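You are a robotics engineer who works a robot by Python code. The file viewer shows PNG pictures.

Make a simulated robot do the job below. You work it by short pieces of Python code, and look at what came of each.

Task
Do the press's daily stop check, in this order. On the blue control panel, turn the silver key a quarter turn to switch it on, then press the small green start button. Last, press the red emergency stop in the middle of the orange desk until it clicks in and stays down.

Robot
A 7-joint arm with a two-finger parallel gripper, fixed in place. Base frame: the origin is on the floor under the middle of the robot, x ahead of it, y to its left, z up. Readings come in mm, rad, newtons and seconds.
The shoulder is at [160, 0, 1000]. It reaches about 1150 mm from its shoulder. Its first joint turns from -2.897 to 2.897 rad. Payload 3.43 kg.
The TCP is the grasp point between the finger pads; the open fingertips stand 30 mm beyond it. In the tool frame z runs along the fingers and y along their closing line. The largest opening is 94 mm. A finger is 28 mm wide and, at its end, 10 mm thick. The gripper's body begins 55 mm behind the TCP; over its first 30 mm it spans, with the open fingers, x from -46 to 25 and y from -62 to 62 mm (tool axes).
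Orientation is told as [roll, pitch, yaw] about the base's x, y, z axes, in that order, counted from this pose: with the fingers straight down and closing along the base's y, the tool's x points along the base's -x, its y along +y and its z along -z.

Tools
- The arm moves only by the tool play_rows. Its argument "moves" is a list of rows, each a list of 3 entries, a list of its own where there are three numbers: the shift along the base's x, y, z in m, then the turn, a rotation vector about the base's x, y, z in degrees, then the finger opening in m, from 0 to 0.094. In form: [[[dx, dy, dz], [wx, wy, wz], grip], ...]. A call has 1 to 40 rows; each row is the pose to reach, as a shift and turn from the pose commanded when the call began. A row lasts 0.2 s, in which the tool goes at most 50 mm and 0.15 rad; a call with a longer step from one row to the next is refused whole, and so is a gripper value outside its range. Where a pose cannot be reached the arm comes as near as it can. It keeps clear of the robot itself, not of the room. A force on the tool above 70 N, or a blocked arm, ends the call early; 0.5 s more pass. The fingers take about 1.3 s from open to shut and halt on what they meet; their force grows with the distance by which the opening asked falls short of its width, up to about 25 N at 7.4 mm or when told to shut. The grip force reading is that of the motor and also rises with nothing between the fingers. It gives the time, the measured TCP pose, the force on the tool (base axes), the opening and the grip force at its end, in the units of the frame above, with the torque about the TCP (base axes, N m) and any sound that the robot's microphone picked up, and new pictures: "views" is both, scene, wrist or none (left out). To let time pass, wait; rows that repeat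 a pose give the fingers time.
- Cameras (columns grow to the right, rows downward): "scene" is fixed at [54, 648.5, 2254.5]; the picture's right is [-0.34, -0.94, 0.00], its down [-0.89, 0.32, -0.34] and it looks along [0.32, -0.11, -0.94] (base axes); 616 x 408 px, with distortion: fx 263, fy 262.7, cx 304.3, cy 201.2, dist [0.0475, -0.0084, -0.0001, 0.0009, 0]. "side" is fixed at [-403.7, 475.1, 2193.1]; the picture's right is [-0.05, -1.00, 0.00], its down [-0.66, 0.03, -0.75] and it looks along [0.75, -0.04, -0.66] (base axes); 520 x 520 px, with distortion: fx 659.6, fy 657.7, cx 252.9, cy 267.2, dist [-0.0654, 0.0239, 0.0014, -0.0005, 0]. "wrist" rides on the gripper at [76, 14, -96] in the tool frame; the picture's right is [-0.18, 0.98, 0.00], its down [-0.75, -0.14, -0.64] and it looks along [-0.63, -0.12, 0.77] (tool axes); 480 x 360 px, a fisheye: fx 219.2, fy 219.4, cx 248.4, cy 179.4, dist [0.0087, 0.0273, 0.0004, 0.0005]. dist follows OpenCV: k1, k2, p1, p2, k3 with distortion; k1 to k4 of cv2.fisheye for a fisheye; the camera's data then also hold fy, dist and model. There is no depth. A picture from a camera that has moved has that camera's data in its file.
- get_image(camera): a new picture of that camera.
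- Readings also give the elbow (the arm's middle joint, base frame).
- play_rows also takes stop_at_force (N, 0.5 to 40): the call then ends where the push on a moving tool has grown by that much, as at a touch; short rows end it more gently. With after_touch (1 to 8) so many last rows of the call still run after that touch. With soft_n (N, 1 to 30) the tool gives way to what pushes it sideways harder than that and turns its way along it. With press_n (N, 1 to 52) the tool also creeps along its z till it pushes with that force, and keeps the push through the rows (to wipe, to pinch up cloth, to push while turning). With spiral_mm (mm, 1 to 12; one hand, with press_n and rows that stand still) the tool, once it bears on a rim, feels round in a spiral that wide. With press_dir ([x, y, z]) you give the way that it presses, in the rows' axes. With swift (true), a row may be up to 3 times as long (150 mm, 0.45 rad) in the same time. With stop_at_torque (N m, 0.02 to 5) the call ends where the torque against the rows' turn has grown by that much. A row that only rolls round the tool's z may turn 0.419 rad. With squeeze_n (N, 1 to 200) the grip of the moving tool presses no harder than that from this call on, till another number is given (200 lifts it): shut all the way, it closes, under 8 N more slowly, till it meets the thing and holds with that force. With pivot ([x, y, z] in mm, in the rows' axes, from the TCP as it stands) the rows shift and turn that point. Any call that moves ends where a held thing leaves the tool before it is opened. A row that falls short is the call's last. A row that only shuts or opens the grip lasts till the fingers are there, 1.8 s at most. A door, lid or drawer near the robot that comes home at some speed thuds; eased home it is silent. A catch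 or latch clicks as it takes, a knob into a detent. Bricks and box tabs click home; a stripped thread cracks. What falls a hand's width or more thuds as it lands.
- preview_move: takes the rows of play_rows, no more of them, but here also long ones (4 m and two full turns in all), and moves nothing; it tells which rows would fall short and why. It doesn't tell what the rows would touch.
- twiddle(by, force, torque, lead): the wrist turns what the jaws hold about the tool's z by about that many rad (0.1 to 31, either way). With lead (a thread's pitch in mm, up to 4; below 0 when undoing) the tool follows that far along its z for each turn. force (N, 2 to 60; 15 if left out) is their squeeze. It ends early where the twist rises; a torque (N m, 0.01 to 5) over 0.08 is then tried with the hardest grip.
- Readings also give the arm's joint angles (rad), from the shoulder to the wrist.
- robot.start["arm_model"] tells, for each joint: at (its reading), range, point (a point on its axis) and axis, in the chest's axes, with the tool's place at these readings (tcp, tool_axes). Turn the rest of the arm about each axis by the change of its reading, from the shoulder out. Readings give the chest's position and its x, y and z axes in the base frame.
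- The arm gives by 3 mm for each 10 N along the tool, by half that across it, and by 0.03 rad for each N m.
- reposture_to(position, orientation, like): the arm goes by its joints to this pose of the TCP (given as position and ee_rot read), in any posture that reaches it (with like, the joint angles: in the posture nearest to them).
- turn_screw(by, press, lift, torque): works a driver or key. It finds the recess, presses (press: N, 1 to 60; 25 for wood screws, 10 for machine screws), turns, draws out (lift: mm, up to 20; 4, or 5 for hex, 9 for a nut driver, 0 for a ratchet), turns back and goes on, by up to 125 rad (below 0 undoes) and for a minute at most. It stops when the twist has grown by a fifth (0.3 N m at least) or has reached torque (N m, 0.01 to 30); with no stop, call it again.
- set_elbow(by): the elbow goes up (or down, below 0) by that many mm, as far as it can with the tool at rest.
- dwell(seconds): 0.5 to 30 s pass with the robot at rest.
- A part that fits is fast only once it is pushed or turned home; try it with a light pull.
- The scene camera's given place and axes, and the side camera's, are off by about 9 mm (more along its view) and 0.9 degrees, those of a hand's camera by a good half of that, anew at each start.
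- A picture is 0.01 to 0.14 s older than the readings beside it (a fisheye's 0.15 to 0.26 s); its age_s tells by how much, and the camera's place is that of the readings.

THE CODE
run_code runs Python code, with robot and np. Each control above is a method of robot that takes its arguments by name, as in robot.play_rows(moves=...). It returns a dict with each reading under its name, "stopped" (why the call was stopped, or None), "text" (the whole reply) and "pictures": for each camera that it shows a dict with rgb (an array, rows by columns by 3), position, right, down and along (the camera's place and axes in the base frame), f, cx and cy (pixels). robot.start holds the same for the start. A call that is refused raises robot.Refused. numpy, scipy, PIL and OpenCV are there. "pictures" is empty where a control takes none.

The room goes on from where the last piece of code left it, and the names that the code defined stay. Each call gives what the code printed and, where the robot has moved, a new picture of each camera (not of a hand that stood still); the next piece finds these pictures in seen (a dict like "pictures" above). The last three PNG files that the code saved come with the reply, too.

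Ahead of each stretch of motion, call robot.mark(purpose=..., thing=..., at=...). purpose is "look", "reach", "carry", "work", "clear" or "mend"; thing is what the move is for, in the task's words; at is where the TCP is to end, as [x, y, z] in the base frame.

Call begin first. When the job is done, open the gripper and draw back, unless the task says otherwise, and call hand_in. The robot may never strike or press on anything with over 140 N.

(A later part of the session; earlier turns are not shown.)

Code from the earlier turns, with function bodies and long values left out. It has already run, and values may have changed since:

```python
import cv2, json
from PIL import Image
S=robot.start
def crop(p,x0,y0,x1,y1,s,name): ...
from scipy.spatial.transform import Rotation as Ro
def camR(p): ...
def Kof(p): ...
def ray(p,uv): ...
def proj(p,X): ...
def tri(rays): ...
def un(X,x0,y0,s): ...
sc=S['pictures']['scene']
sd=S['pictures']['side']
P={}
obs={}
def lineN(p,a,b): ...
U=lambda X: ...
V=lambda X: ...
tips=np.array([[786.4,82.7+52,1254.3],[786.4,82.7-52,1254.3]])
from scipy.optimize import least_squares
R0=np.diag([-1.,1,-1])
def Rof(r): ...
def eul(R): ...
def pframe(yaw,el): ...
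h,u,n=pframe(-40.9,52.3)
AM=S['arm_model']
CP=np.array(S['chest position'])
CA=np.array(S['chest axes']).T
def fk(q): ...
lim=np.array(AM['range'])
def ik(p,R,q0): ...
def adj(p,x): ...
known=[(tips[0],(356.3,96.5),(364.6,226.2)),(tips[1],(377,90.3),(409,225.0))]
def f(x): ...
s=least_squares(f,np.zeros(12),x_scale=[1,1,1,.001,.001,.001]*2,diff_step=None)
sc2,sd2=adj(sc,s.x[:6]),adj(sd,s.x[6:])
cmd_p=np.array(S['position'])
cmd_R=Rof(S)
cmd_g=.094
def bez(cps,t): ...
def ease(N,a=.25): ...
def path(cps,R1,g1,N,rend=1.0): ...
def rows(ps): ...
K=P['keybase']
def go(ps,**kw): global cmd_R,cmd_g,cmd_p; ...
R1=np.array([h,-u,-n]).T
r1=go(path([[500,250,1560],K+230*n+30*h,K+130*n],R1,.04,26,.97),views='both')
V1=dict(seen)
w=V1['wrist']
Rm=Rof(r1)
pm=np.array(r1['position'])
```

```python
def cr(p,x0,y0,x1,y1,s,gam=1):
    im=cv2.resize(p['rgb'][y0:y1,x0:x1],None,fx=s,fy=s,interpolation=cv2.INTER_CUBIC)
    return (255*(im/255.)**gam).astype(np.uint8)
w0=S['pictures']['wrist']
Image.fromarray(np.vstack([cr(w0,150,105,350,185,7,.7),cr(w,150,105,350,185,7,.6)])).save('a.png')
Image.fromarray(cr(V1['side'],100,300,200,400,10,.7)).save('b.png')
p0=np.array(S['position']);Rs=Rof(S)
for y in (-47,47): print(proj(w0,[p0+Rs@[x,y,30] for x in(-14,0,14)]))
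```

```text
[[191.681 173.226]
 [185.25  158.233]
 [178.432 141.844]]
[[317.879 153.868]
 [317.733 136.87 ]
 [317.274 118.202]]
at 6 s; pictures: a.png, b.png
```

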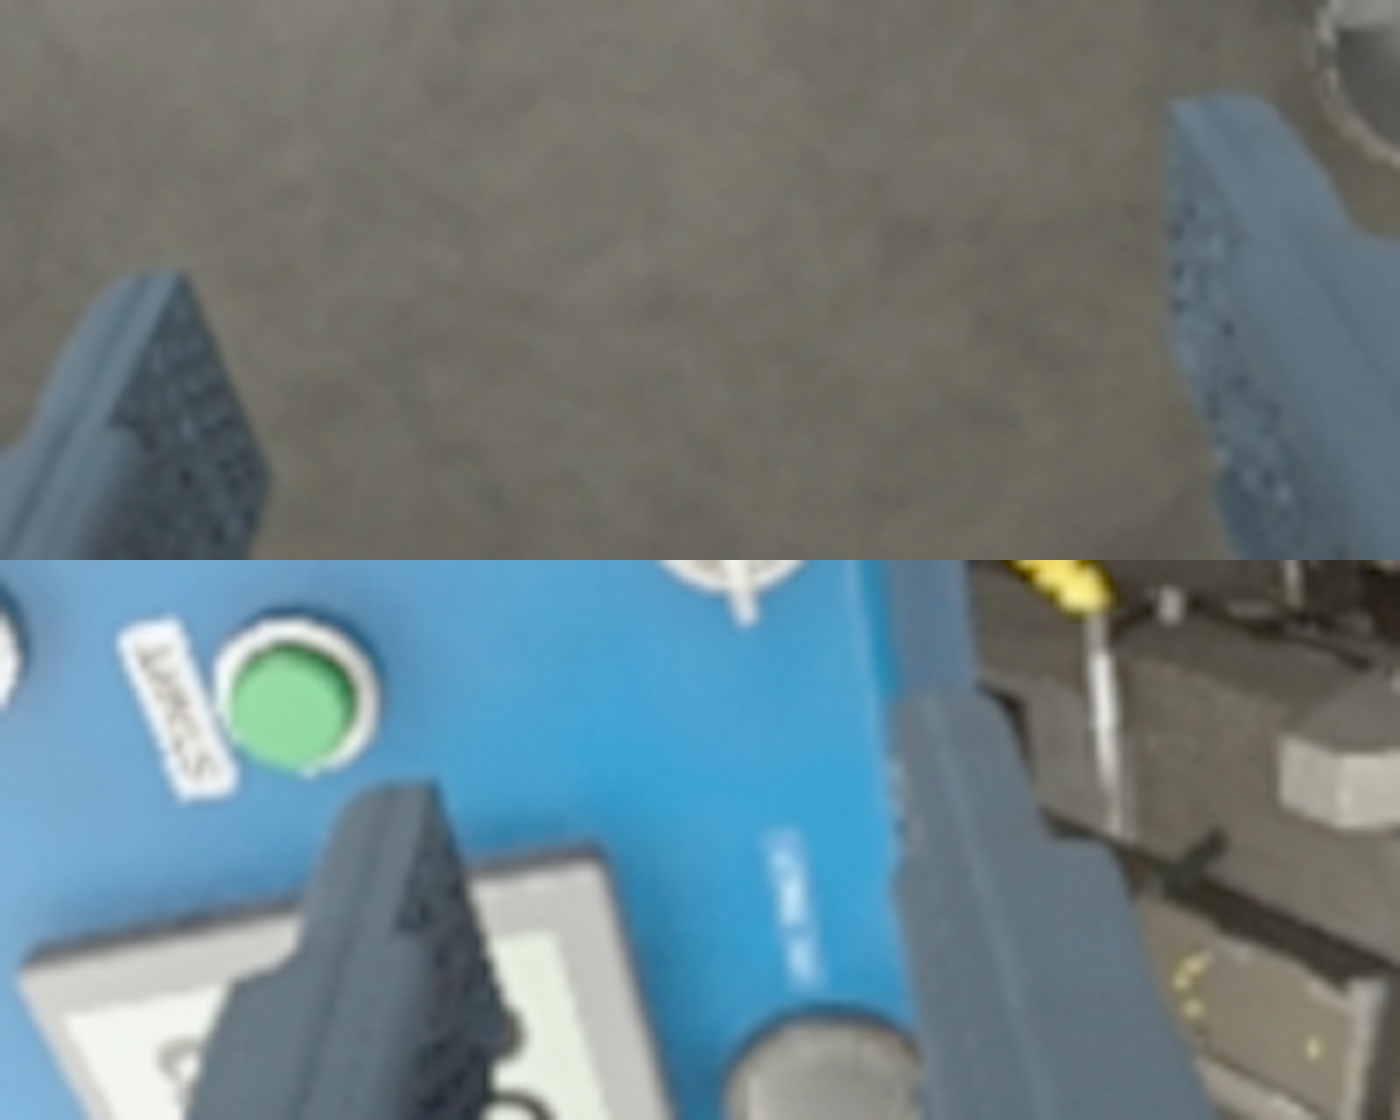

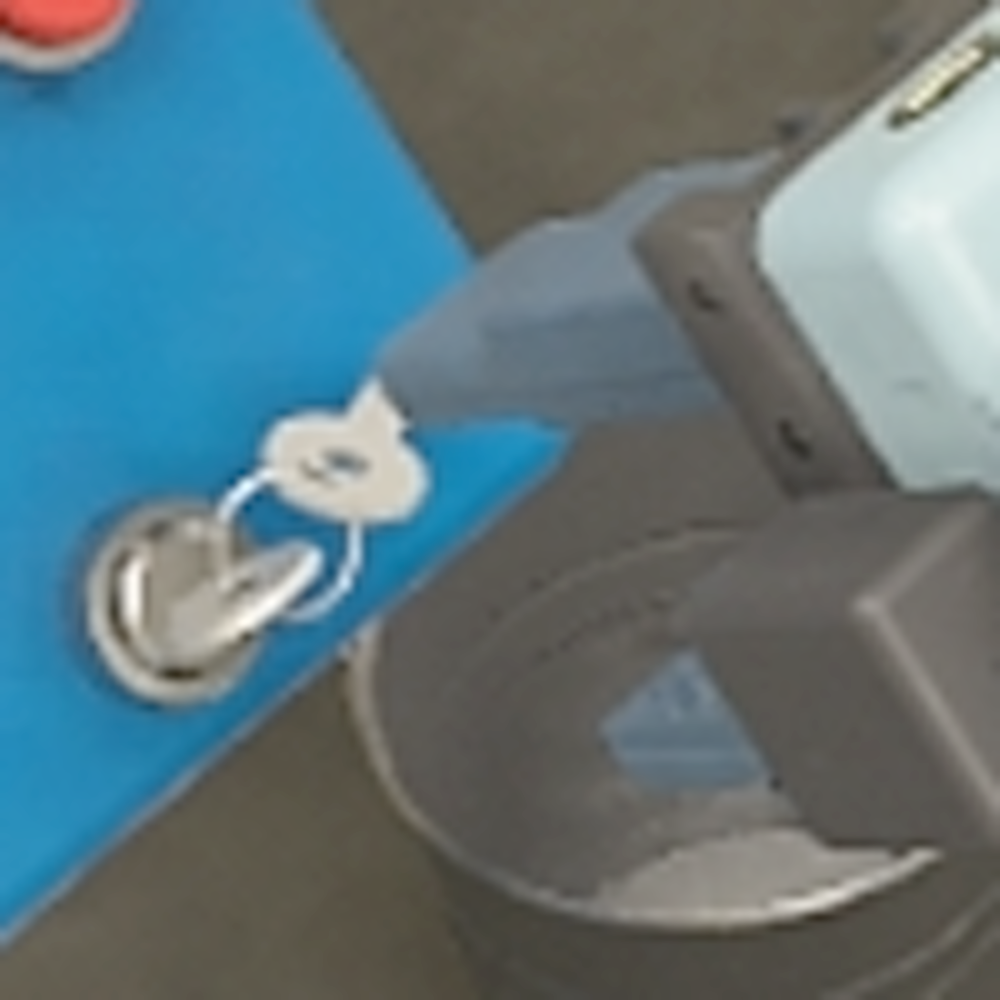

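```python
W=lambda X:un(X,70,20,5); Wb=lambda X:un(X,190,45,9); Wf=lambda X:un(X,150,105,7)
views={'sc':('sc',sc,None),'sd':('sd',sd,None),'w0':('w',w0,Rs),'w1':('w',w,Rm)}
O={k:{'sc':a,'sd':b} for k,(a,b) in obs.items()}
for k,v in {'screw1':W((60,406)),'screw2':W((168,357)),'black':W((350,494)),'red':W((537,334)),'green':W((607,529)),'keybase':Wb((582,478)),'knob':W((996,878)),'d1':W((415,718)),'d2':W((829,640)),'di1':W((445,750)),'di2':W((802,688)),'key2hole':Wb((510,348)),'key2tip':Wb((477,85))}.items(): O[k]['w1']=v
O['di3']={'sc':U((286,997)),'w1':W((878,972))}
for k in('corner','cornertop','bow'):O.pop(k)
# (view, tcp, R, sign x, sign y, half opening, uv, sigma)
FO=[('w0',p0,Rs,1,-1,47,Wf((183,270)),.7),('w0',p0,Rs,-1,-1,47,Wf((272,480)),1.2),('w0',p0,Rs,1,1,47,Wf((1166,102)),.7),('w0',p0,Rs,-1,1,47,Wf((1170,350)),1.5),
('w1',pm,Rm,1,-1,20.45,Wf((435,220)),.7),('w1',pm,Rm,1,1,20.45,Wf((888,142)),.7),
('sd',pm,Rm,-1,-1,20.45,un((410,430),100,300,10),.8),('sd',pm,Rm,-1,1,20.45,un((602,730),100,300,10),.8)]
KN=[('sc',tips[0],(356.3,96.5),.8),('sc',tips[1],(377,90.3),.8),('sd',tips[0],(364.6,226.2),1),('sd',tips[1],(409,225.),1),('sc',pm+Rm@[0,-29,30],un((402,372),290,215,10),.8)]
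def cams(x):
    C={}
    for k,(t,p,R) in views.items():
        C[k]=adj(p,x[:6]) if t=='sc' else adj(p,x[6:12]) if t=='sd' else adj(p,np.r_[R@x[12:15],R@x[15:18]])
    return C
def BA():
    ks=list(O);sg=np.r_[[6]*3,[.009]*3,[6]*3,[.009]*3,[3]*3,[.005]*3,1,.7,1]
    def f(z):
        x=z[:21]*sg;C=cams(x);r=[z[:21]]
        for v,p,R,sx,sy,ho,uv,s in FO:r.append((proj(C[v],p+R@[sx*(13.5+x[18]),sy*(ho+x[19]),30+x[20]])[0]-uv)/s)
        for v,X,uv,s in KN:r.append((proj(C[v],X)[0]-uv)/s)
        for i,k in enumerate(ks):
            for v,uv in O[k].items():r.append((proj(C[v],z[21+3*i:24+3*i])[0]-uv)/.6)
        return np.concatenate(r)
    C=cams(np.zeros(21));z0=np.r_[np.zeros(21),np.concatenate([tri([ray(C[v],uv) for v,uv in O[k].items()])[0] for k in ks])]
    s=least_squares(f,z0,loss='soft_l1');x=s.x[:21]*sg;print(x,s.cost,np.abs(s.fun).max())
    cov=np.linalg.inv(s.jac.T@s.jac);i=ks.index('keybase');print('sd',np.sqrt(np.diag(cov)[21+3*i:24+3*i]))
    return x,cams(x),{k:s.x[21+3*i:24+3*i] for i,k in enumerate(ks)}
xc,C,P=BA()
F=np.array([h,u,n]).T
for k in P:print(k,P[k],(P[k]-K)@F,[np.round(proj(C[v],P[k])[0]-uv,1) for v,uv in O[k].items()])
def onplane(p,uv,X,nn):
    o,d=ray(p,uv);return o+d*((X-o)@nn)/(d@nn)
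for uv in [(470,680),(575,680),(470,790),(500,590),(370,660),(560,730)]:
    print(uv,(onplane(C['sc'],un(uv,292,225,26),P['keybase'],u)-K)@F)
```

```text
[ -7.469   1.555  -3.563  -0.      0.002   0.008 -10.822  -1.458   0.557
  -0.007  -0.005  -0.007   0.711   0.996  -0.01   -0.     -0.     -0.006
  -0.012   0.797   0.058] 12.073848487790723 1.803680394983725
sd [1.119 1.327 1.42 ]
screw1 [ 284.633  679.485 1712.16 ] [ 51.661 212.037  -8.089] [array([0.1, 0.2]), array([ 0. , -0.3]), array([ 0.2, -0. ])]
screw2 [ 268.905  660.93  1680.415] [ 51.922 172.046  -8.256] [array([-0.2,  0.1]), array([0.1, 0.1]), array([-0.1, -0. ])]
black [ 212.854  668.292 1654.116] [  4.735 132.197   0.295] [array([-0.2,  0.1]), array([ 0.1, -0.2]), array([0.2, 0.1])]
red [ 207.128  623.956 1607.224] [29.436 72.31   1.1  ] [array([0.2, 0.3]), array([-0.1, -0.1]), array([ 0. , -0.1])]
green [ 169.758  656.413 1606.495] [-20.061  71.773   0.603] [array([-0.1,  0.3]), array([ 0. , -0.1]), array([-0. , -0.1])]
keybase [ 153.07   610.989 1543.025] [-2.934 -6.124 -2.4  ] [array([ 0.5, -0.2]), array([-0.2,  0. ]), array([ 0., -0.])]
knob [  47.045  677.405 1560.023] [-126.558   -4.427   23.201] [array([0.6, 0.1]), array([-0.4, -0.4]), array([ 0.4, -0.1])]
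d1 [ 168.099  717.594 1663.939] [-61.373 144.839   0.001] [array([ 0.3, -0.2]), array([-0.2,  0.3]), array([-0.3, -0.1])]
d2 [ 121.099  662.456 1571.301] [-60.797  27.237   0.675] [array([ 0.1, -0.3]), array([-0.1,  0.1]), array([0. , 0.1])]
di1 [ 155.525  719.02  1660.465] [-71.81  137.715   3.538] [array([-0.5, -0. ]), array([ 0.3, -0.2]), array([0.3, 0.2])]
di2 [ 115.923  673.206 1580.28 ] [-71.748  37.238   2.418] [array([0. , 0.3]), array([0.1, 0.3]), array([-0.5, -0.2])]
key2hole [ 163.006  588.406 1557.036] [19.362 -1.498 14.526] [array([-0.2,  0. ]), array([0.2, 0.1]), array([-0.1,  0. ])]
key2tip [ 193.081  581.499 1544.68 ] [46.617 -2.425 -4.479] [array([-0.1,  0.2]), array([0.1, 0.6]), array([-0.4, -0.2])]
estop [474.729 305.829 917.891] [ 439.994 -513.007 -368.819] [array([-0.2,  0.2]), array([ 0.1, -0.1])]
b1 [582.141 200.002 906.699] [ 590.471 -527.771 -368.019] [array([-0.1,  0. ]), array([ 0., -0.])]
b2 [367.422 412.066 906.246] [ 289.328 -516.081 -383.886] [array([ 0., -0.]), array([-0.,  0.])]
di3 [  32.964  746.193 1581.211] [-182.24    38.495    2.314] [array([-0.2, -0.5]), array([0.2, 0.3])]
(470, 680) [-3.078 -6.124 15.151]
(575, 680) [-0.387 -6.124 27.869]
(470, 790) [-13.759  -6.124  20.288]
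(500, 590) [ 6.577 -6.124 14.575]
(370, 660) [-3.715 -6.124  1.787]
(560, 730) [-5.613 -6.124 28.346]
at 6 s; pictures: none, as the robot has not moved
```

```python
KB=P['keybase'].copy()
print([(onplane(C['w1'],Wb(a),KB+d*n,n)-KB)@F for a,d in(((573,490),22),((585,550),30),((600,620),24))])
print([(onplane(C['sd'],un(a,90,320,14),KB+d*n,n)-KB)@F for a,d in(((578,490),24),((500,560),27),((410,620),12))])
tgt=KB+41*n
robot.mark(purpose='reach',thing='silver key',at=tgt.tolist())
off=cmd_p-pm
r2=go(path([KB+95*n+off,KB+80*n+off,tgt+off],R1,.034,8),views='both')
print((np.array(r2['position'])-KB)@F)
w2=robot.get_image(camera='wrist')['pictures']['wrist']
Image.fromarray(cr(w2,180,70,320,200,8,.8)).save('a.png')
Image.fromarray(cr(r2['pictures']['scene'],280,215,360,285,12,.8)).save('b.png')
Image.fromarray(cr(r2['pictures']['side'],80,300,180,400,10,.8)).save('c.png')
```

```text
[array([ 6.307,  0.518, 22.   ]), array([ 2.059,  0.131, 30.   ]), array([-8.931,  0.148, 24.   ])]
[array([ 8.473,  0.895, 24.   ]), array([-2.959,  1.416, 27.   ]), array([-6.756, -1.969, 12.   ])]
time_s: 8.3
position: [132.1, 588.9, 1567.8]
ee_rot: [-0.911, -0.002, 2.426]
contact_force: [-0.8, -0.6, 0.0]
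ft_torque: [0.03, 0.02, -0.01]
grip_width: 35.2
gripper_force: 0.0
joint angles: [-0.927, 0.188, 1.187, 1.098, -1.007, 1.525, -0.545]
elbow: [195.7, 113.0, 1484.0]
joints allow a turn about the tool's z of: [3.491, -2.443]
chest position: [160.8, 1.0, 998.4]
chest axes: [[1.0, 0.0, -0.0003], [0.0, 1.0, -0.0001], [0.0003, 0.0001, 1.0]]
[-1.388  0.997 39.224]
Traceback (most recent call last):
  File "code9", line 13, in <module>
    Image.fromarray(cr(r2['pictures']['side'],80,300,180,400,10,.8)).save('c.png')
                       ~~~~~~~~~~~~~~^^^^^^^^
KeyError: 'side'
at 8 s; pictures: scene, wrist, side, a.png, b.png
```

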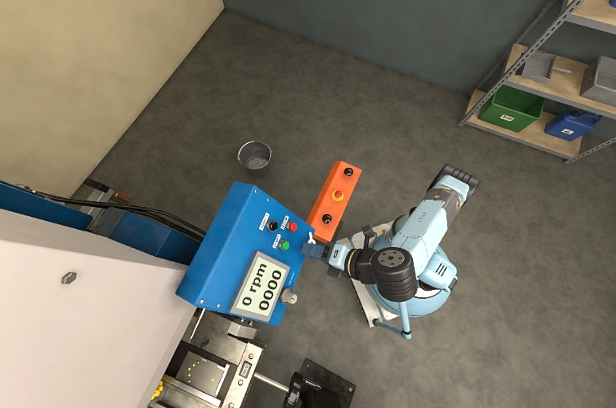

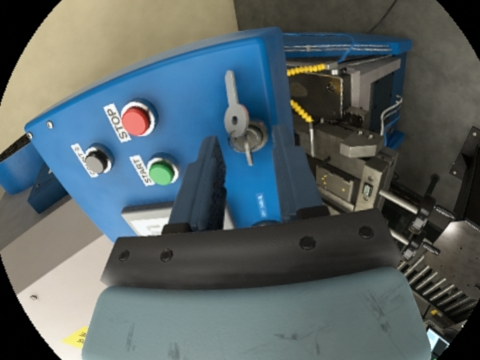

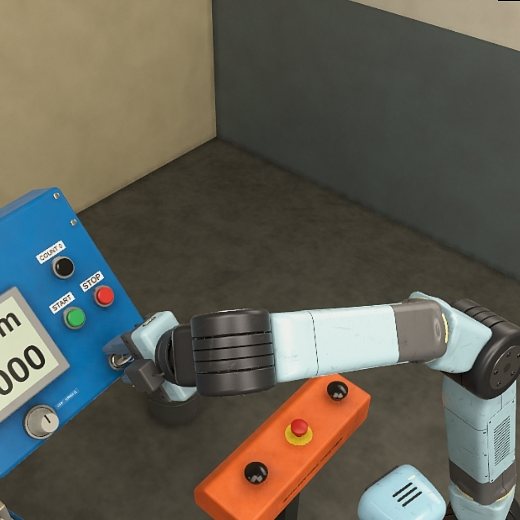

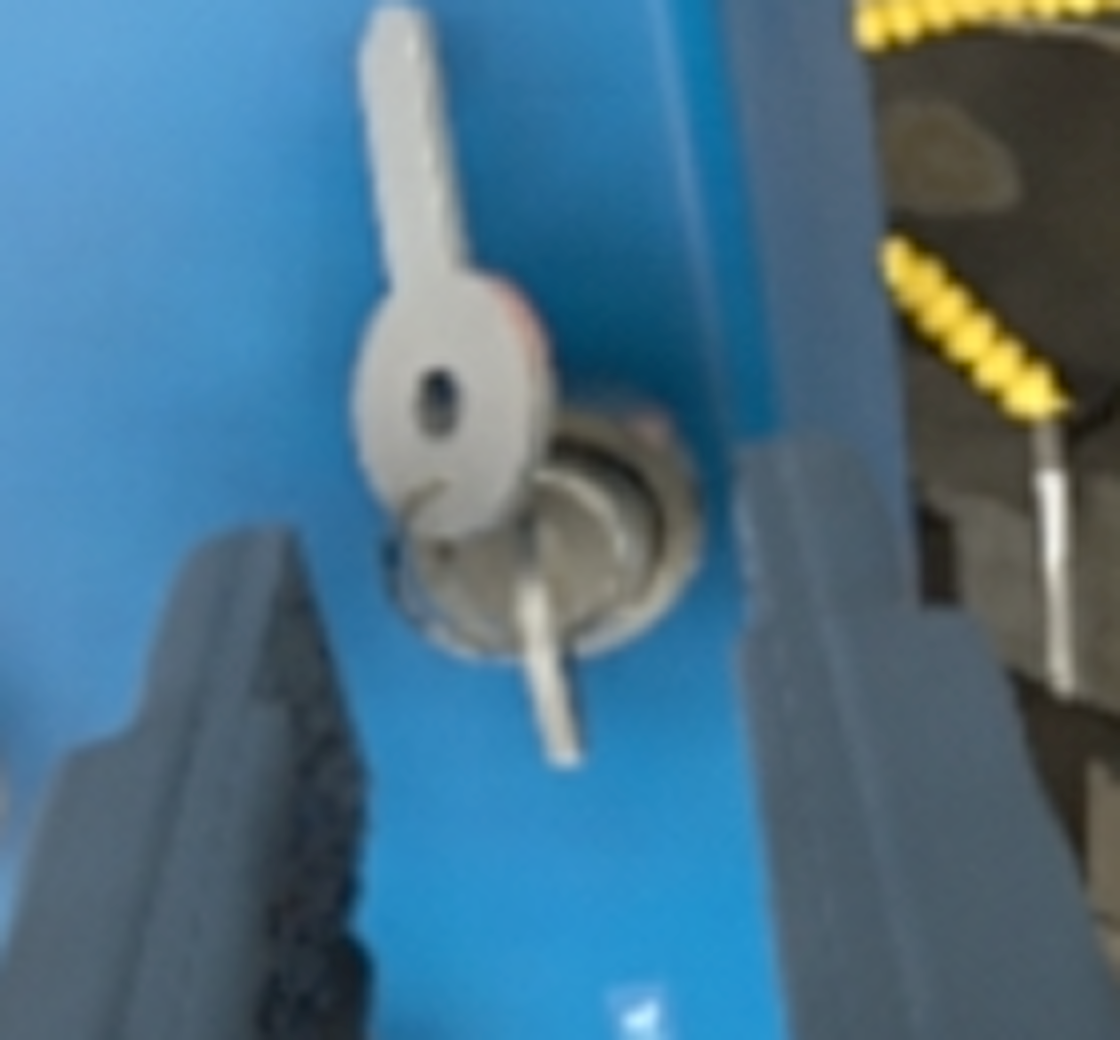

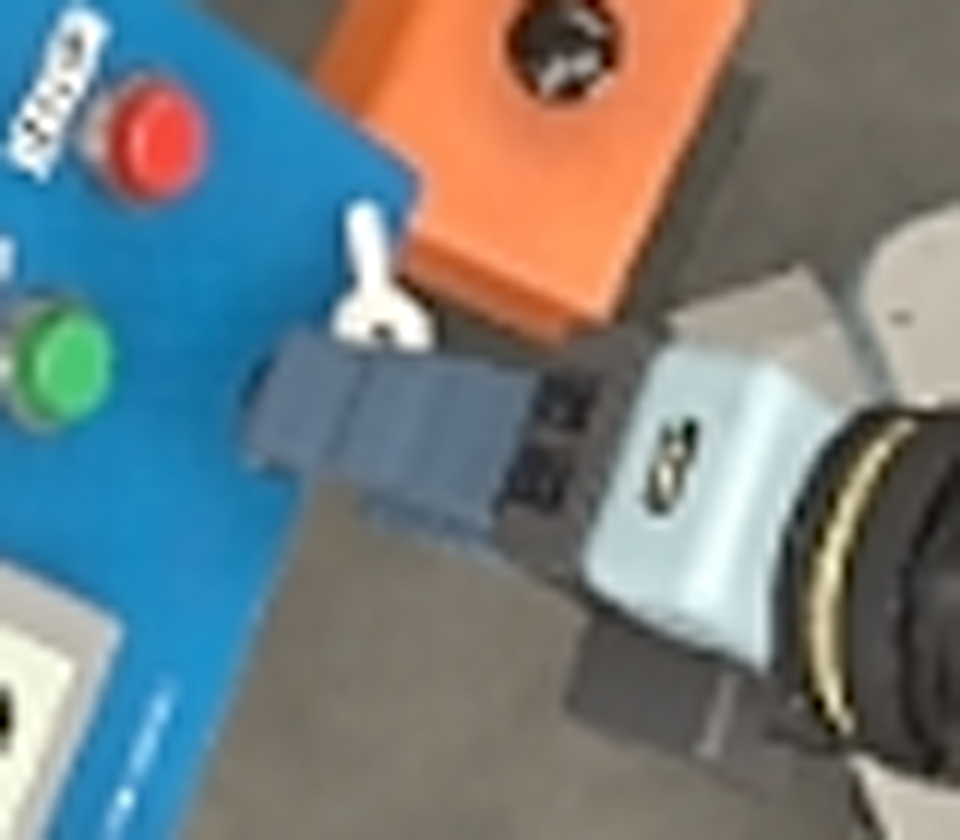

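```python
V2=dict(seen)
p2=np.array(r2['position']);R2=Rof(r2)
print((w2['position']-p2)@R2,(V2['wrist']['position']-p2)@R2)
Image.fromarray(cr(w2,10,80,210,250,6,.9)).save('a.png')
W2=lambda X:un(X,180,70,8)
views['w2']=('w',w2,R2)
C=cams(xc)
for k in P: print(k,(proj(C['w2'],P[k])[0]-[10,80]+.5)*6,(proj(C['w2'],P[k])[0]-[180,70]+.5)*8)
```

```text
[ 77.593  15.243 -97.232] [ 77.593  15.243 -97.232]
screw1 [104.594 355.385] [-1220.542   553.846]
screw2 [223.262 291.408] [-1062.317   468.544]
black [501.564 518.028] [-691.247  770.704]
red [733.18  277.674] [-382.426  450.233]
green [894.908 586.058] [-166.789  861.411]
keybase [1422.79   365.879] [537.053 567.839]
knob [1550.027 1081.128] [ 706.703 1521.504]
d1 [658.997 818.49 ] [-481.338 1171.32 ]
d2 [1275.328  751.478] [ 340.437 1081.971]
di1 [711.309 868.4  ] [-411.588 1237.867]
di2 [1231.215  815.154] [ 281.62  1166.873]
key2hole [1334.636  268.607] [419.515 438.142]
key2tip [1298.235  -36.542] [370.98   31.277]
estop [ 2589.494 -1267.656] [ 2092.658 -1610.209]
b1 [ 292.951 2827.987] [-969.399 3850.649]
b2 [2590.205 -871.614] [ 2093.607 -1082.152]
di3 [1377.405 1136.893] [ 476.54  1595.857]
at 8 s; pictures: a.png
```

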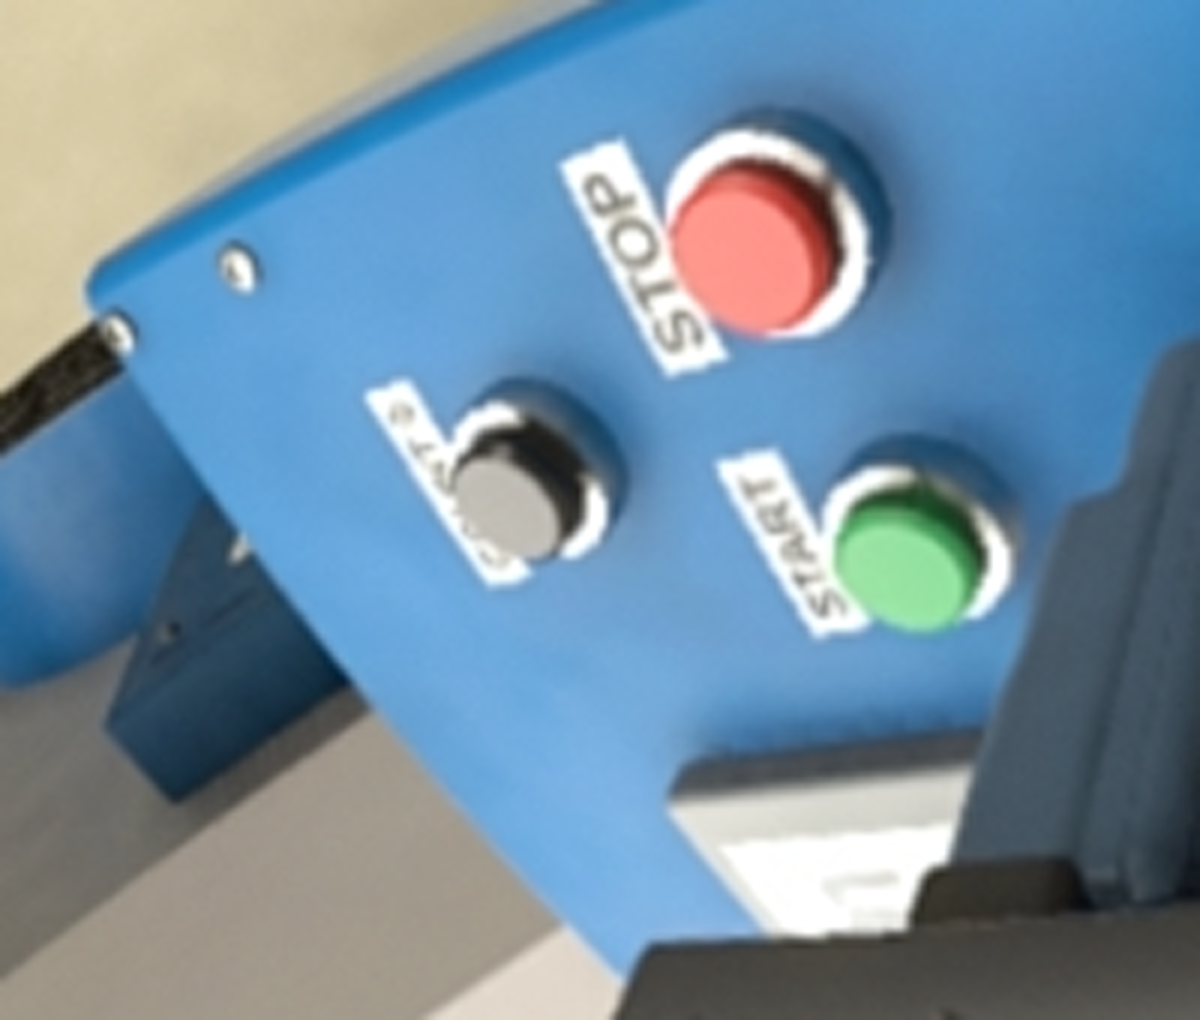

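```python
g=robot.get_image(camera='wrist');print(g['text'],g.keys())
print((r2['pictures']['wrist']['position']-p2)@R2,(r1['pictures']['wrist']['position']-pm)@Rm,(w0['position']-p0)@Rs)
W3=lambda X:un(X,10,80,6)
o2={'screw1':W3((117,333)),'screw2':W3((237,268)),'black':W3((508,503)),'red':W3((742,262)),'green':W3((902,574)),'d1':W3((668,802)),'di1':W3((722,846)),'key2hole':W2((438,402)),'key2tip':W2((395,8)),'keybase':W2((553,535))}
def f(x):
    c=adj(C['w2'],np.r_[x[:3],x[3:]*.002]);return np.r_[np.concatenate([(proj(c,P[k])[0]-uv)/.6 for k,uv in o2.items()]),x[:3]/3,x[3:]]
s=least_squares(f,np.zeros(6));print(s.x[:3]@R2,s.x[3:],s.fun)
c2=adj(C['w2'],np.r_[s.x[:3],s.x[3:]*.002])
tcp=c2['position']-R2@(np.array([75.8,13.8,-96.1])+xc[12:15]);print('tcp rel key',(tcp-KB)@F)
for y in(-18.4,18.4):print((proj(c2,[tcp+R2@[x,y,30] for x in(-13.5,13.5)])-[180,70]+.5)*8)
print([(onplane(c2,W2(a),KB+d*n,n)-tcp)@R2 for a,d in(((531,590),24),((545,670),30),((565,762),24),((553,535),0),((535,560),4))])
```

```text
taken dict_keys(['stopped', 'text', 'taken', 'pictures'])
[ 77.593  15.243 -97.232] [ 75.773  13.779 -96.076] [ 76.272  13.853 -97.2  ]
[-1.241 -1.452 -2.192] [ 0.541 -0.683  0.217] [-0.763  1.363 -0.737  1.342  1.053 -1.197  1.447 -1.687  0.988 -2.248
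 -0.495  0.016 -1.019  1.696  0.055  0.936 -0.98  -0.511 -0.184  1.076
 -0.495  0.058  0.831  0.541 -0.683  0.217]
tcp rel key [-0.836  1.01  42.549]
[[370.326 780.891]
 [291.833 521.617]]
[[777.237 720.792]
 [740.272 447.436]]
[array([ 9.978,  0.989, 18.552]), array([ 6.515,  1.443, 12.552]), array([-6.396,  0.675, 18.549]), array([ 1.354,  1.115, 42.551]), array([ 1.333, -0.499, 38.548])]
at 8 s; pictures: none, as the robot has not moved
```

```python
t=cmd_p+1.0*h-1.0*u-1.0*n
robot.mark(purpose='reach',thing='silver key',at=(KB+40*n).tolist())
r3=go([(t,R1,.026),(t,R1,0.)])
w3=robot.get_image(camera='wrist')['pictures']['wrist']
Image.fromarray(cr(w3,180,70,320,200,8,.8)).save('a.png')
print(np.array(r3['contact_force'])@F,np.array(r3['ft_torque'])@F,(np.array(r3['position'])-KB)@F)
```

```text
time_s: 9.0
position: [135.5, 588.0, 1568.1]
ee_rot: [-0.913, -0.002, 2.426]
contact_force: [2.3, 1.3, 4.7]
ft_torque: [0.04, -0.08, 0.03]
grip_width: 22.6
gripper_force: 24.9
joint angles: [-0.922, 0.187, 1.187, 1.101, -1.007, 1.52, -0.546]
elbow: [192.6, 113.3, 1487.0]
joints allow a turn about the tool's z of: [3.491, -2.443]
chest position: [160.9, 0.9, 998.4]
chest axes: [[1.0, 0.0, -0.0004], [0.0, 1.0, 0.0], [0.0004, 0.0, 1.0]]
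[0.887 5.241 0.905] [0.083 0.003 0.045] [ 1.771  2.179 38.185]
at 9 s; pictures: scene, wrist, side, a.png
```

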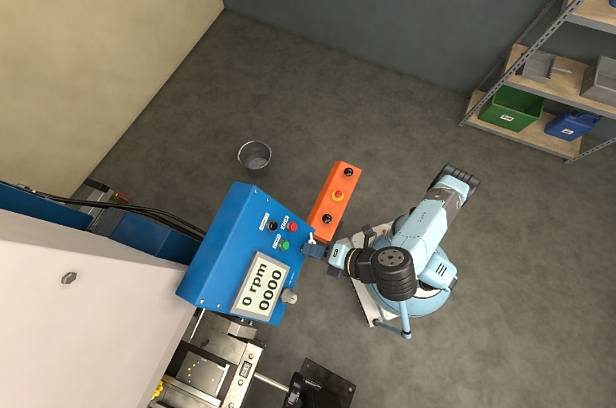

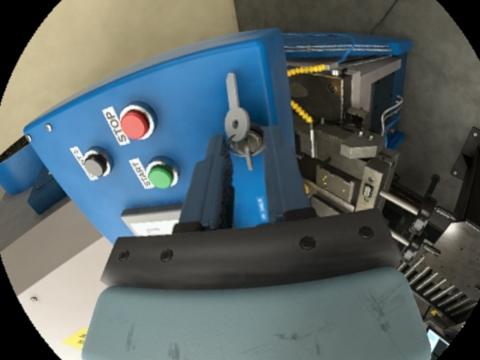

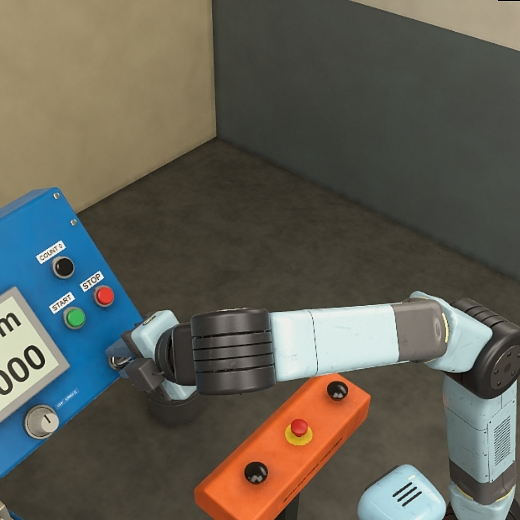

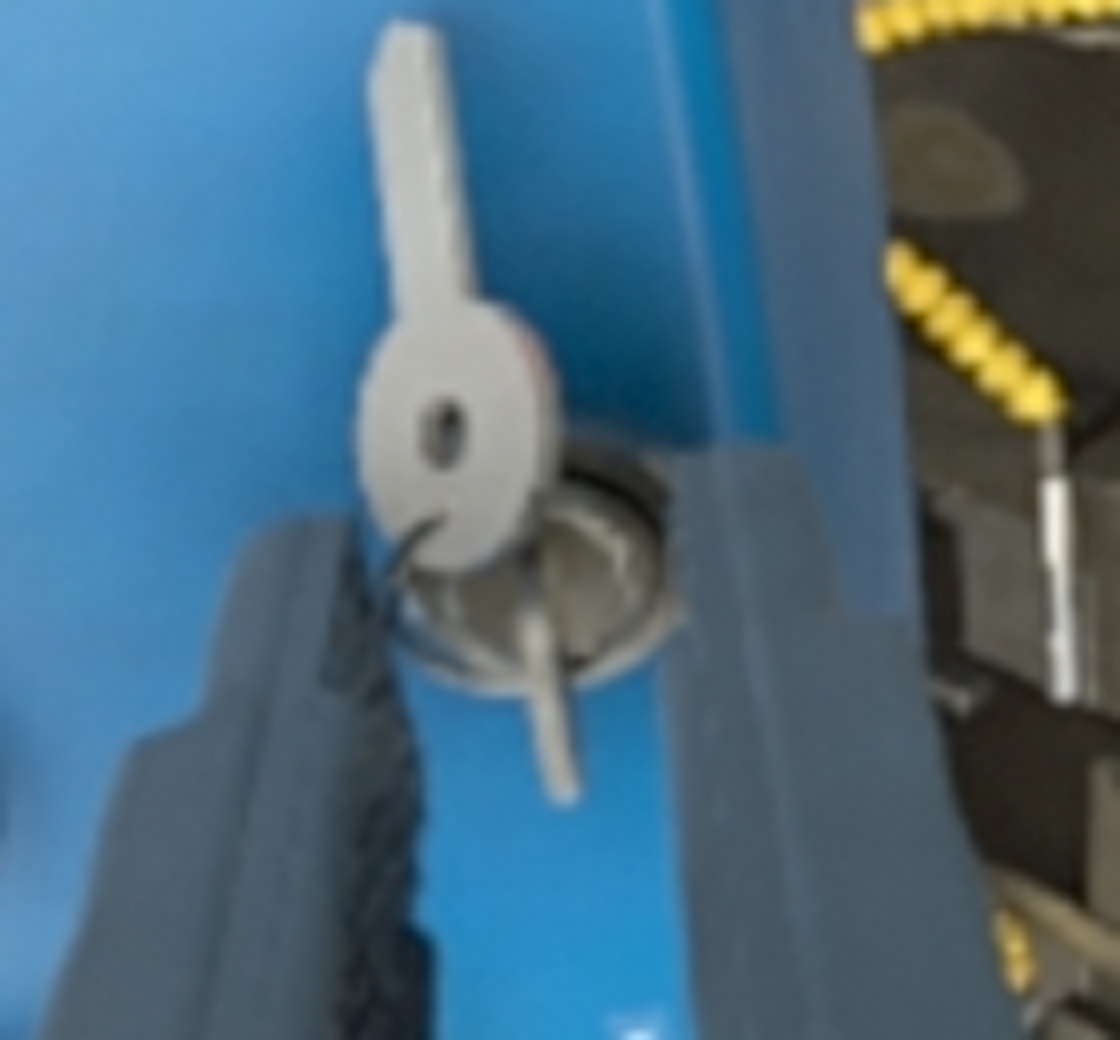

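```python
def blob(p,uv,kind,rad=22):
    im=p['rgb'].astype(float);r,g,b=im[...,0],im[...,1],im[...,2]
    m={'green':(g-r>25)&(g-b>15),'red':(r-g>45)&(r-b>45)}[kind]
    yy,xx=np.mgrid[:m.shape[0],:m.shape[1]];m&=(xx-uv[0])**2+(yy-uv[1])**2<rad**2
    return np.array([xx[m].mean(),yy[m].mean()]),m.sum()
def track(a,b,uv,r=9,sr=8):
    A=cv2.resize(a['rgb'],None,fx=4,fy=4,interpolation=cv2.INTER_CUBIC);B=cv2.resize(b['rgb'],None,fx=4,fy=4,interpolation=cv2.INTER_CUBIC)
    x,y=int(uv[0]*4),int(uv[1]*4);r*=4;sr*=4
    m=cv2.matchTemplate(B[y-r-sr:y+r+sr,x-r-sr:x+r+sr],A[y-r:y+r,x-r:x+r],cv2.TM_CCOEFF_NORMED);_,v,_,l=cv2.minMaxLoc(m)
    return np.array(uv)+(np.array(l)-sr)/4
o3={k:track(w2,w3,uv) for k,uv in o2.items()}
print({k:np.round(o3[k]-o2[k],2) for k in o3})
def f(x):
    c=adj(c2,np.r_[x[:3],x[3:]*.002]);return np.r_[np.concatenate([(proj(c,P[k])[0]-proj(c2,P[k])[0]-(o3[k]-o2[k]))/.3 for k in o3]),x[3:]]
s=least_squares(f,np.zeros(6),loss='soft_l1');print(s.x[:3]@F,s.x[3:])
c3=adj(c2,np.r_[s.x[:3],s.x[3:]*.002]);c3['rgb']=w3['rgb']
tcp3=c3['position']+Ro.from_rotvec(s.x[3:]*.002).apply(tcp-c2['position']);print('tcp3',(tcp3-KB)@F)
def rect(c,O0,half=25,s=14):
    a=np.arange(-half*s,half*s)/s;hh,uu=np.meshgrid(a,-a);X=O0+hh[...,None]*h+uu[...,None]*u
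    m=proj(c,X.reshape(-1,3)).reshape(*hh.shape,2).astype(np.float32);im=cv2.remap(c['rgb'],m[...,0],m[...,1],cv2.INTER_CUBIC)
    im=(255*(im/255.)**.7).astype(np.uint8)
    for r in(.3,9.5,14):cv2.circle(im,(half*s,half*s),int(r*s),(255,255,0),1)
    return im
Image.fromarray(np.vstack([np.hstack([rect(C['w1'],KB,20),rect(C['sd'],KB,20)]),np.hstack([rect(c2,KB,20),rect(c3,KB+4*n,20)])])).save('a.png')
```

```text
{'screw1': array([-1.25,  2.  ]), 'screw2': array([-1.  ,  2.75]), 'black': array([-0.75,  3.  ]), 'red': array([-1.25,  3.25]), 'green': array([-0.5 ,  3.25]), 'd1': array([-0.25,  2.75]), 'di1': array([-0.25,  2.75]), 'key2hole': array([0.75, 4.  ]), 'key2tip': array([1.25, 2.25]), 'keybase': array([0.75, 4.  ])}
[ 1.15   0.223 -3.441] [ 0.501 -0.774  0.231]
tcp3 [ 0.299  1.351 39.138]
at 9 s; pictures: a.png
```

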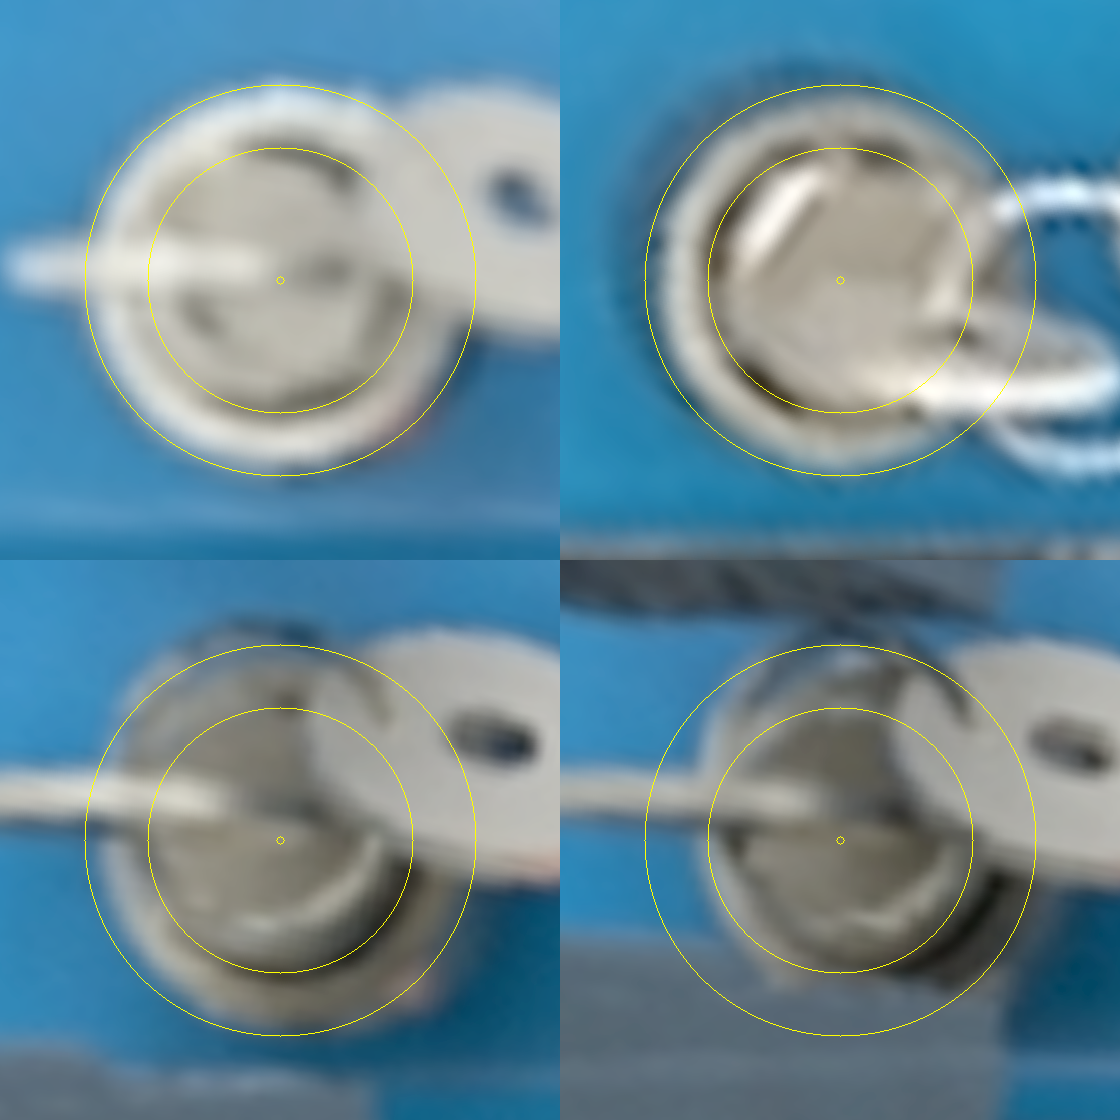

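```python
robot.mark(purpose='work',thing='silver key',at=(KB+39*n).tolist())
Rz=lambda a:Ro.from_rotvec([0,0,np.radians(a)]).as_matrix()
pk=cmd_p.copy()
r4=go([(pk,R1@Rz(90*e),0.) for e in ease(14,.35)],stop_at_torque=0.45)
w4=robot.get_image(camera='wrist')['pictures']['wrist']
Image.fromarray(cr(w4,180,70,320,200,8,.8)).save('a.png')
print(np.array(r4['contact_force'])@F,np.array(r4['ft_torque'])@F,(np.array(r4['position'])-KB)@F,Ro.from_matrix(R1.T@Rof(r4)).as_rotvec(degrees=True))
```

```text
time_s: 12.1
position: [134.0, 587.3, 1566.7]
ee_rot: [-0.008, -0.918, 0.862]
contact_force: [3.7, -3.2, 1.7]
ft_torque: [-0.16, -0.16, 0.07]
grip_width: 22.2
gripper_force: 24.9
joint angles: [-1.016, 0.147, 1.019, 1.114, -0.941, 1.48, 0.998]
elbow: [179.6, 97.8, 1490.5]
joints allow a turn about the tool's z of: [1.92, -4.014]
chest position: [160.9, 0.8, 998.4]
chest axes: [[1.0, 0.0, -0.0005], [0.0, 1.0, 0.0002], [0.0005, -0.0002, 1.0]]
heard: click
[4.892 1.347 1.037] [-0.016 -0.083  0.221] [ 1.096  0.148 38.524] [ 0.414 -0.054 89.825]
at 12 s; pictures: scene, wrist, side, a.png
```

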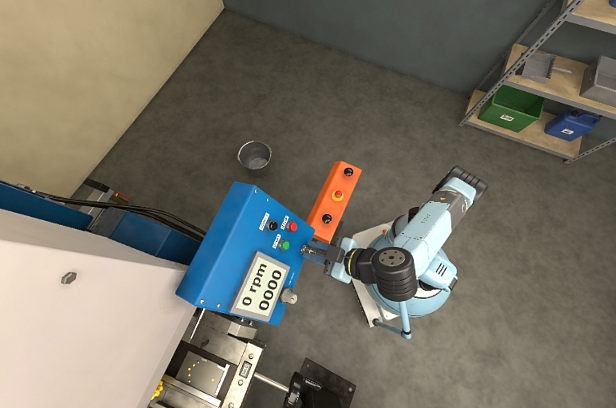

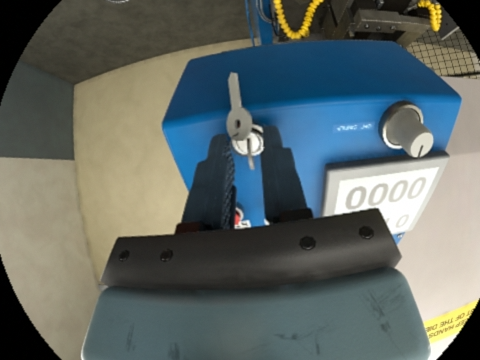

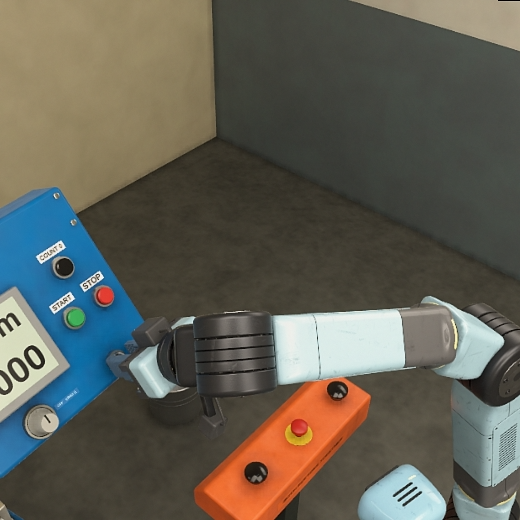

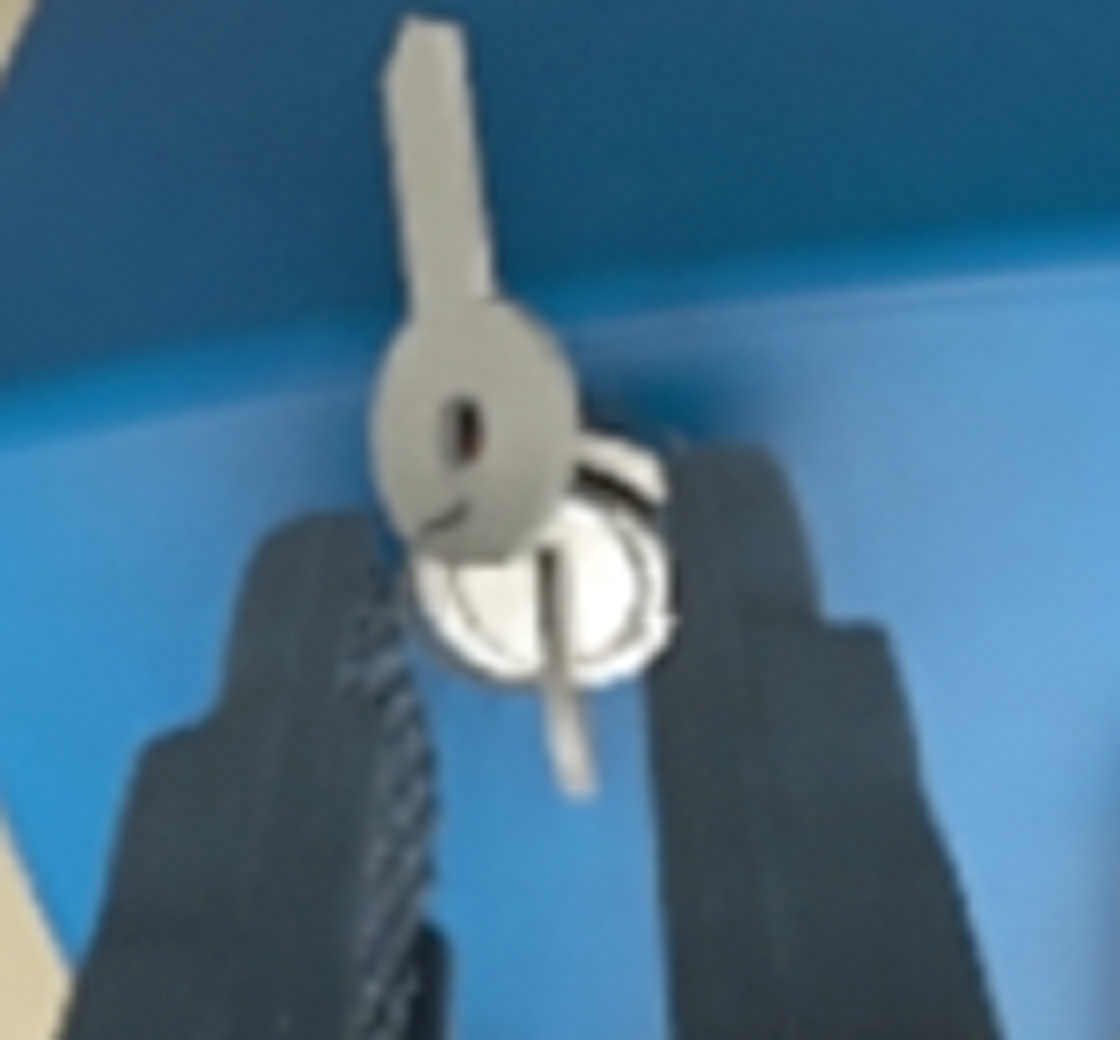

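```python
off=-F@np.array([-.8,2.4,2.])
G=P['green'].copy();print((G-KB)@F,(cmd_p-KB)@F)
R4=cmd_R.copy()
robot.mark(purpose='clear',thing='silver key',at=(KB+75*n).tolist())
go([(pk,R4,.036)]+[(pk+d*n,R4,.036) for d in(5,18,36)])
robot.mark(purpose='reach',thing='green start button',at=(G+42*n).tolist())
ps=path([cmd_p+12*n+8*u,G+85*n+off,G+42*n+off],R4,0.,7,.85)
r5=go(ps)
w5=robot.get_image(camera='wrist')['pictures']['wrist']
Image.fromarray(cr(w5,170,10,330,200,6,.8)).save('a.png')
Image.fromarray(cr(robot.get_image(camera='scene')['pictures']['scene'],255,205,345,285,11,.8)).save('b.png')
Image.fromarray(cr(robot.get_image(camera='side')['pictures']['side'],30,260,170,400,7,.8)).save('c.png')
print((np.array(r5['position'])-G)@F)
```

```text
[-17.127  77.897   3.003] [ 1.43  -2.057 37.011]
time_s: 14.7
position: [114.6, 564.4, 1587.6]
ee_rot: [0.004, -0.913, 0.854]
contact_force: [-0.2, -1.0, -0.5]
ft_torque: [-0.02, -0.01, -0.01]
grip_width: 36.1
gripper_force: 0.0
joint angles: [-1.058, 0.136, 1.03, 1.063, -0.948, 1.55, 0.993]
elbow: [171.8, 95.4, 1494.4]
joints allow a turn about the tool's z of: [1.92, -4.014]
chest position: [160.8, 1.0, 998.4]
chest axes: [[1.0, 0.0, -0.0003], [0.0, 1.0, -0.0001], [0.0003, 0.0001, 1.0]]
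time_s: 16.5
position: [148.7, 632.4, 1631.1]
ee_rot: [0.004, -0.91, 0.856]
contact_force: [0.2, -0.1, 0.1]
ft_torque: [0.01, 0.01, -0.01]
grip_width: 0.0
gripper_force: 19.6
joint angles: [-1.365, 0.386, 0.962, 0.628, -1.23, 1.712, 0.817]
elbow: [167.5, 212.0, 1451.9]
joints allow a turn about the tool's z of: [2.094, -3.84]
chest position: [160.7, 0.9, 998.4]
chest axes: [[1.0, 0.0, -0.0002], [0.0, 1.0, 0.0], [0.0002, 0.0, 1.0]]
[-0.195 -0.063 40.316]
at 16 s; pictures: scene, wrist, side, a.png, b.png, c.png
```

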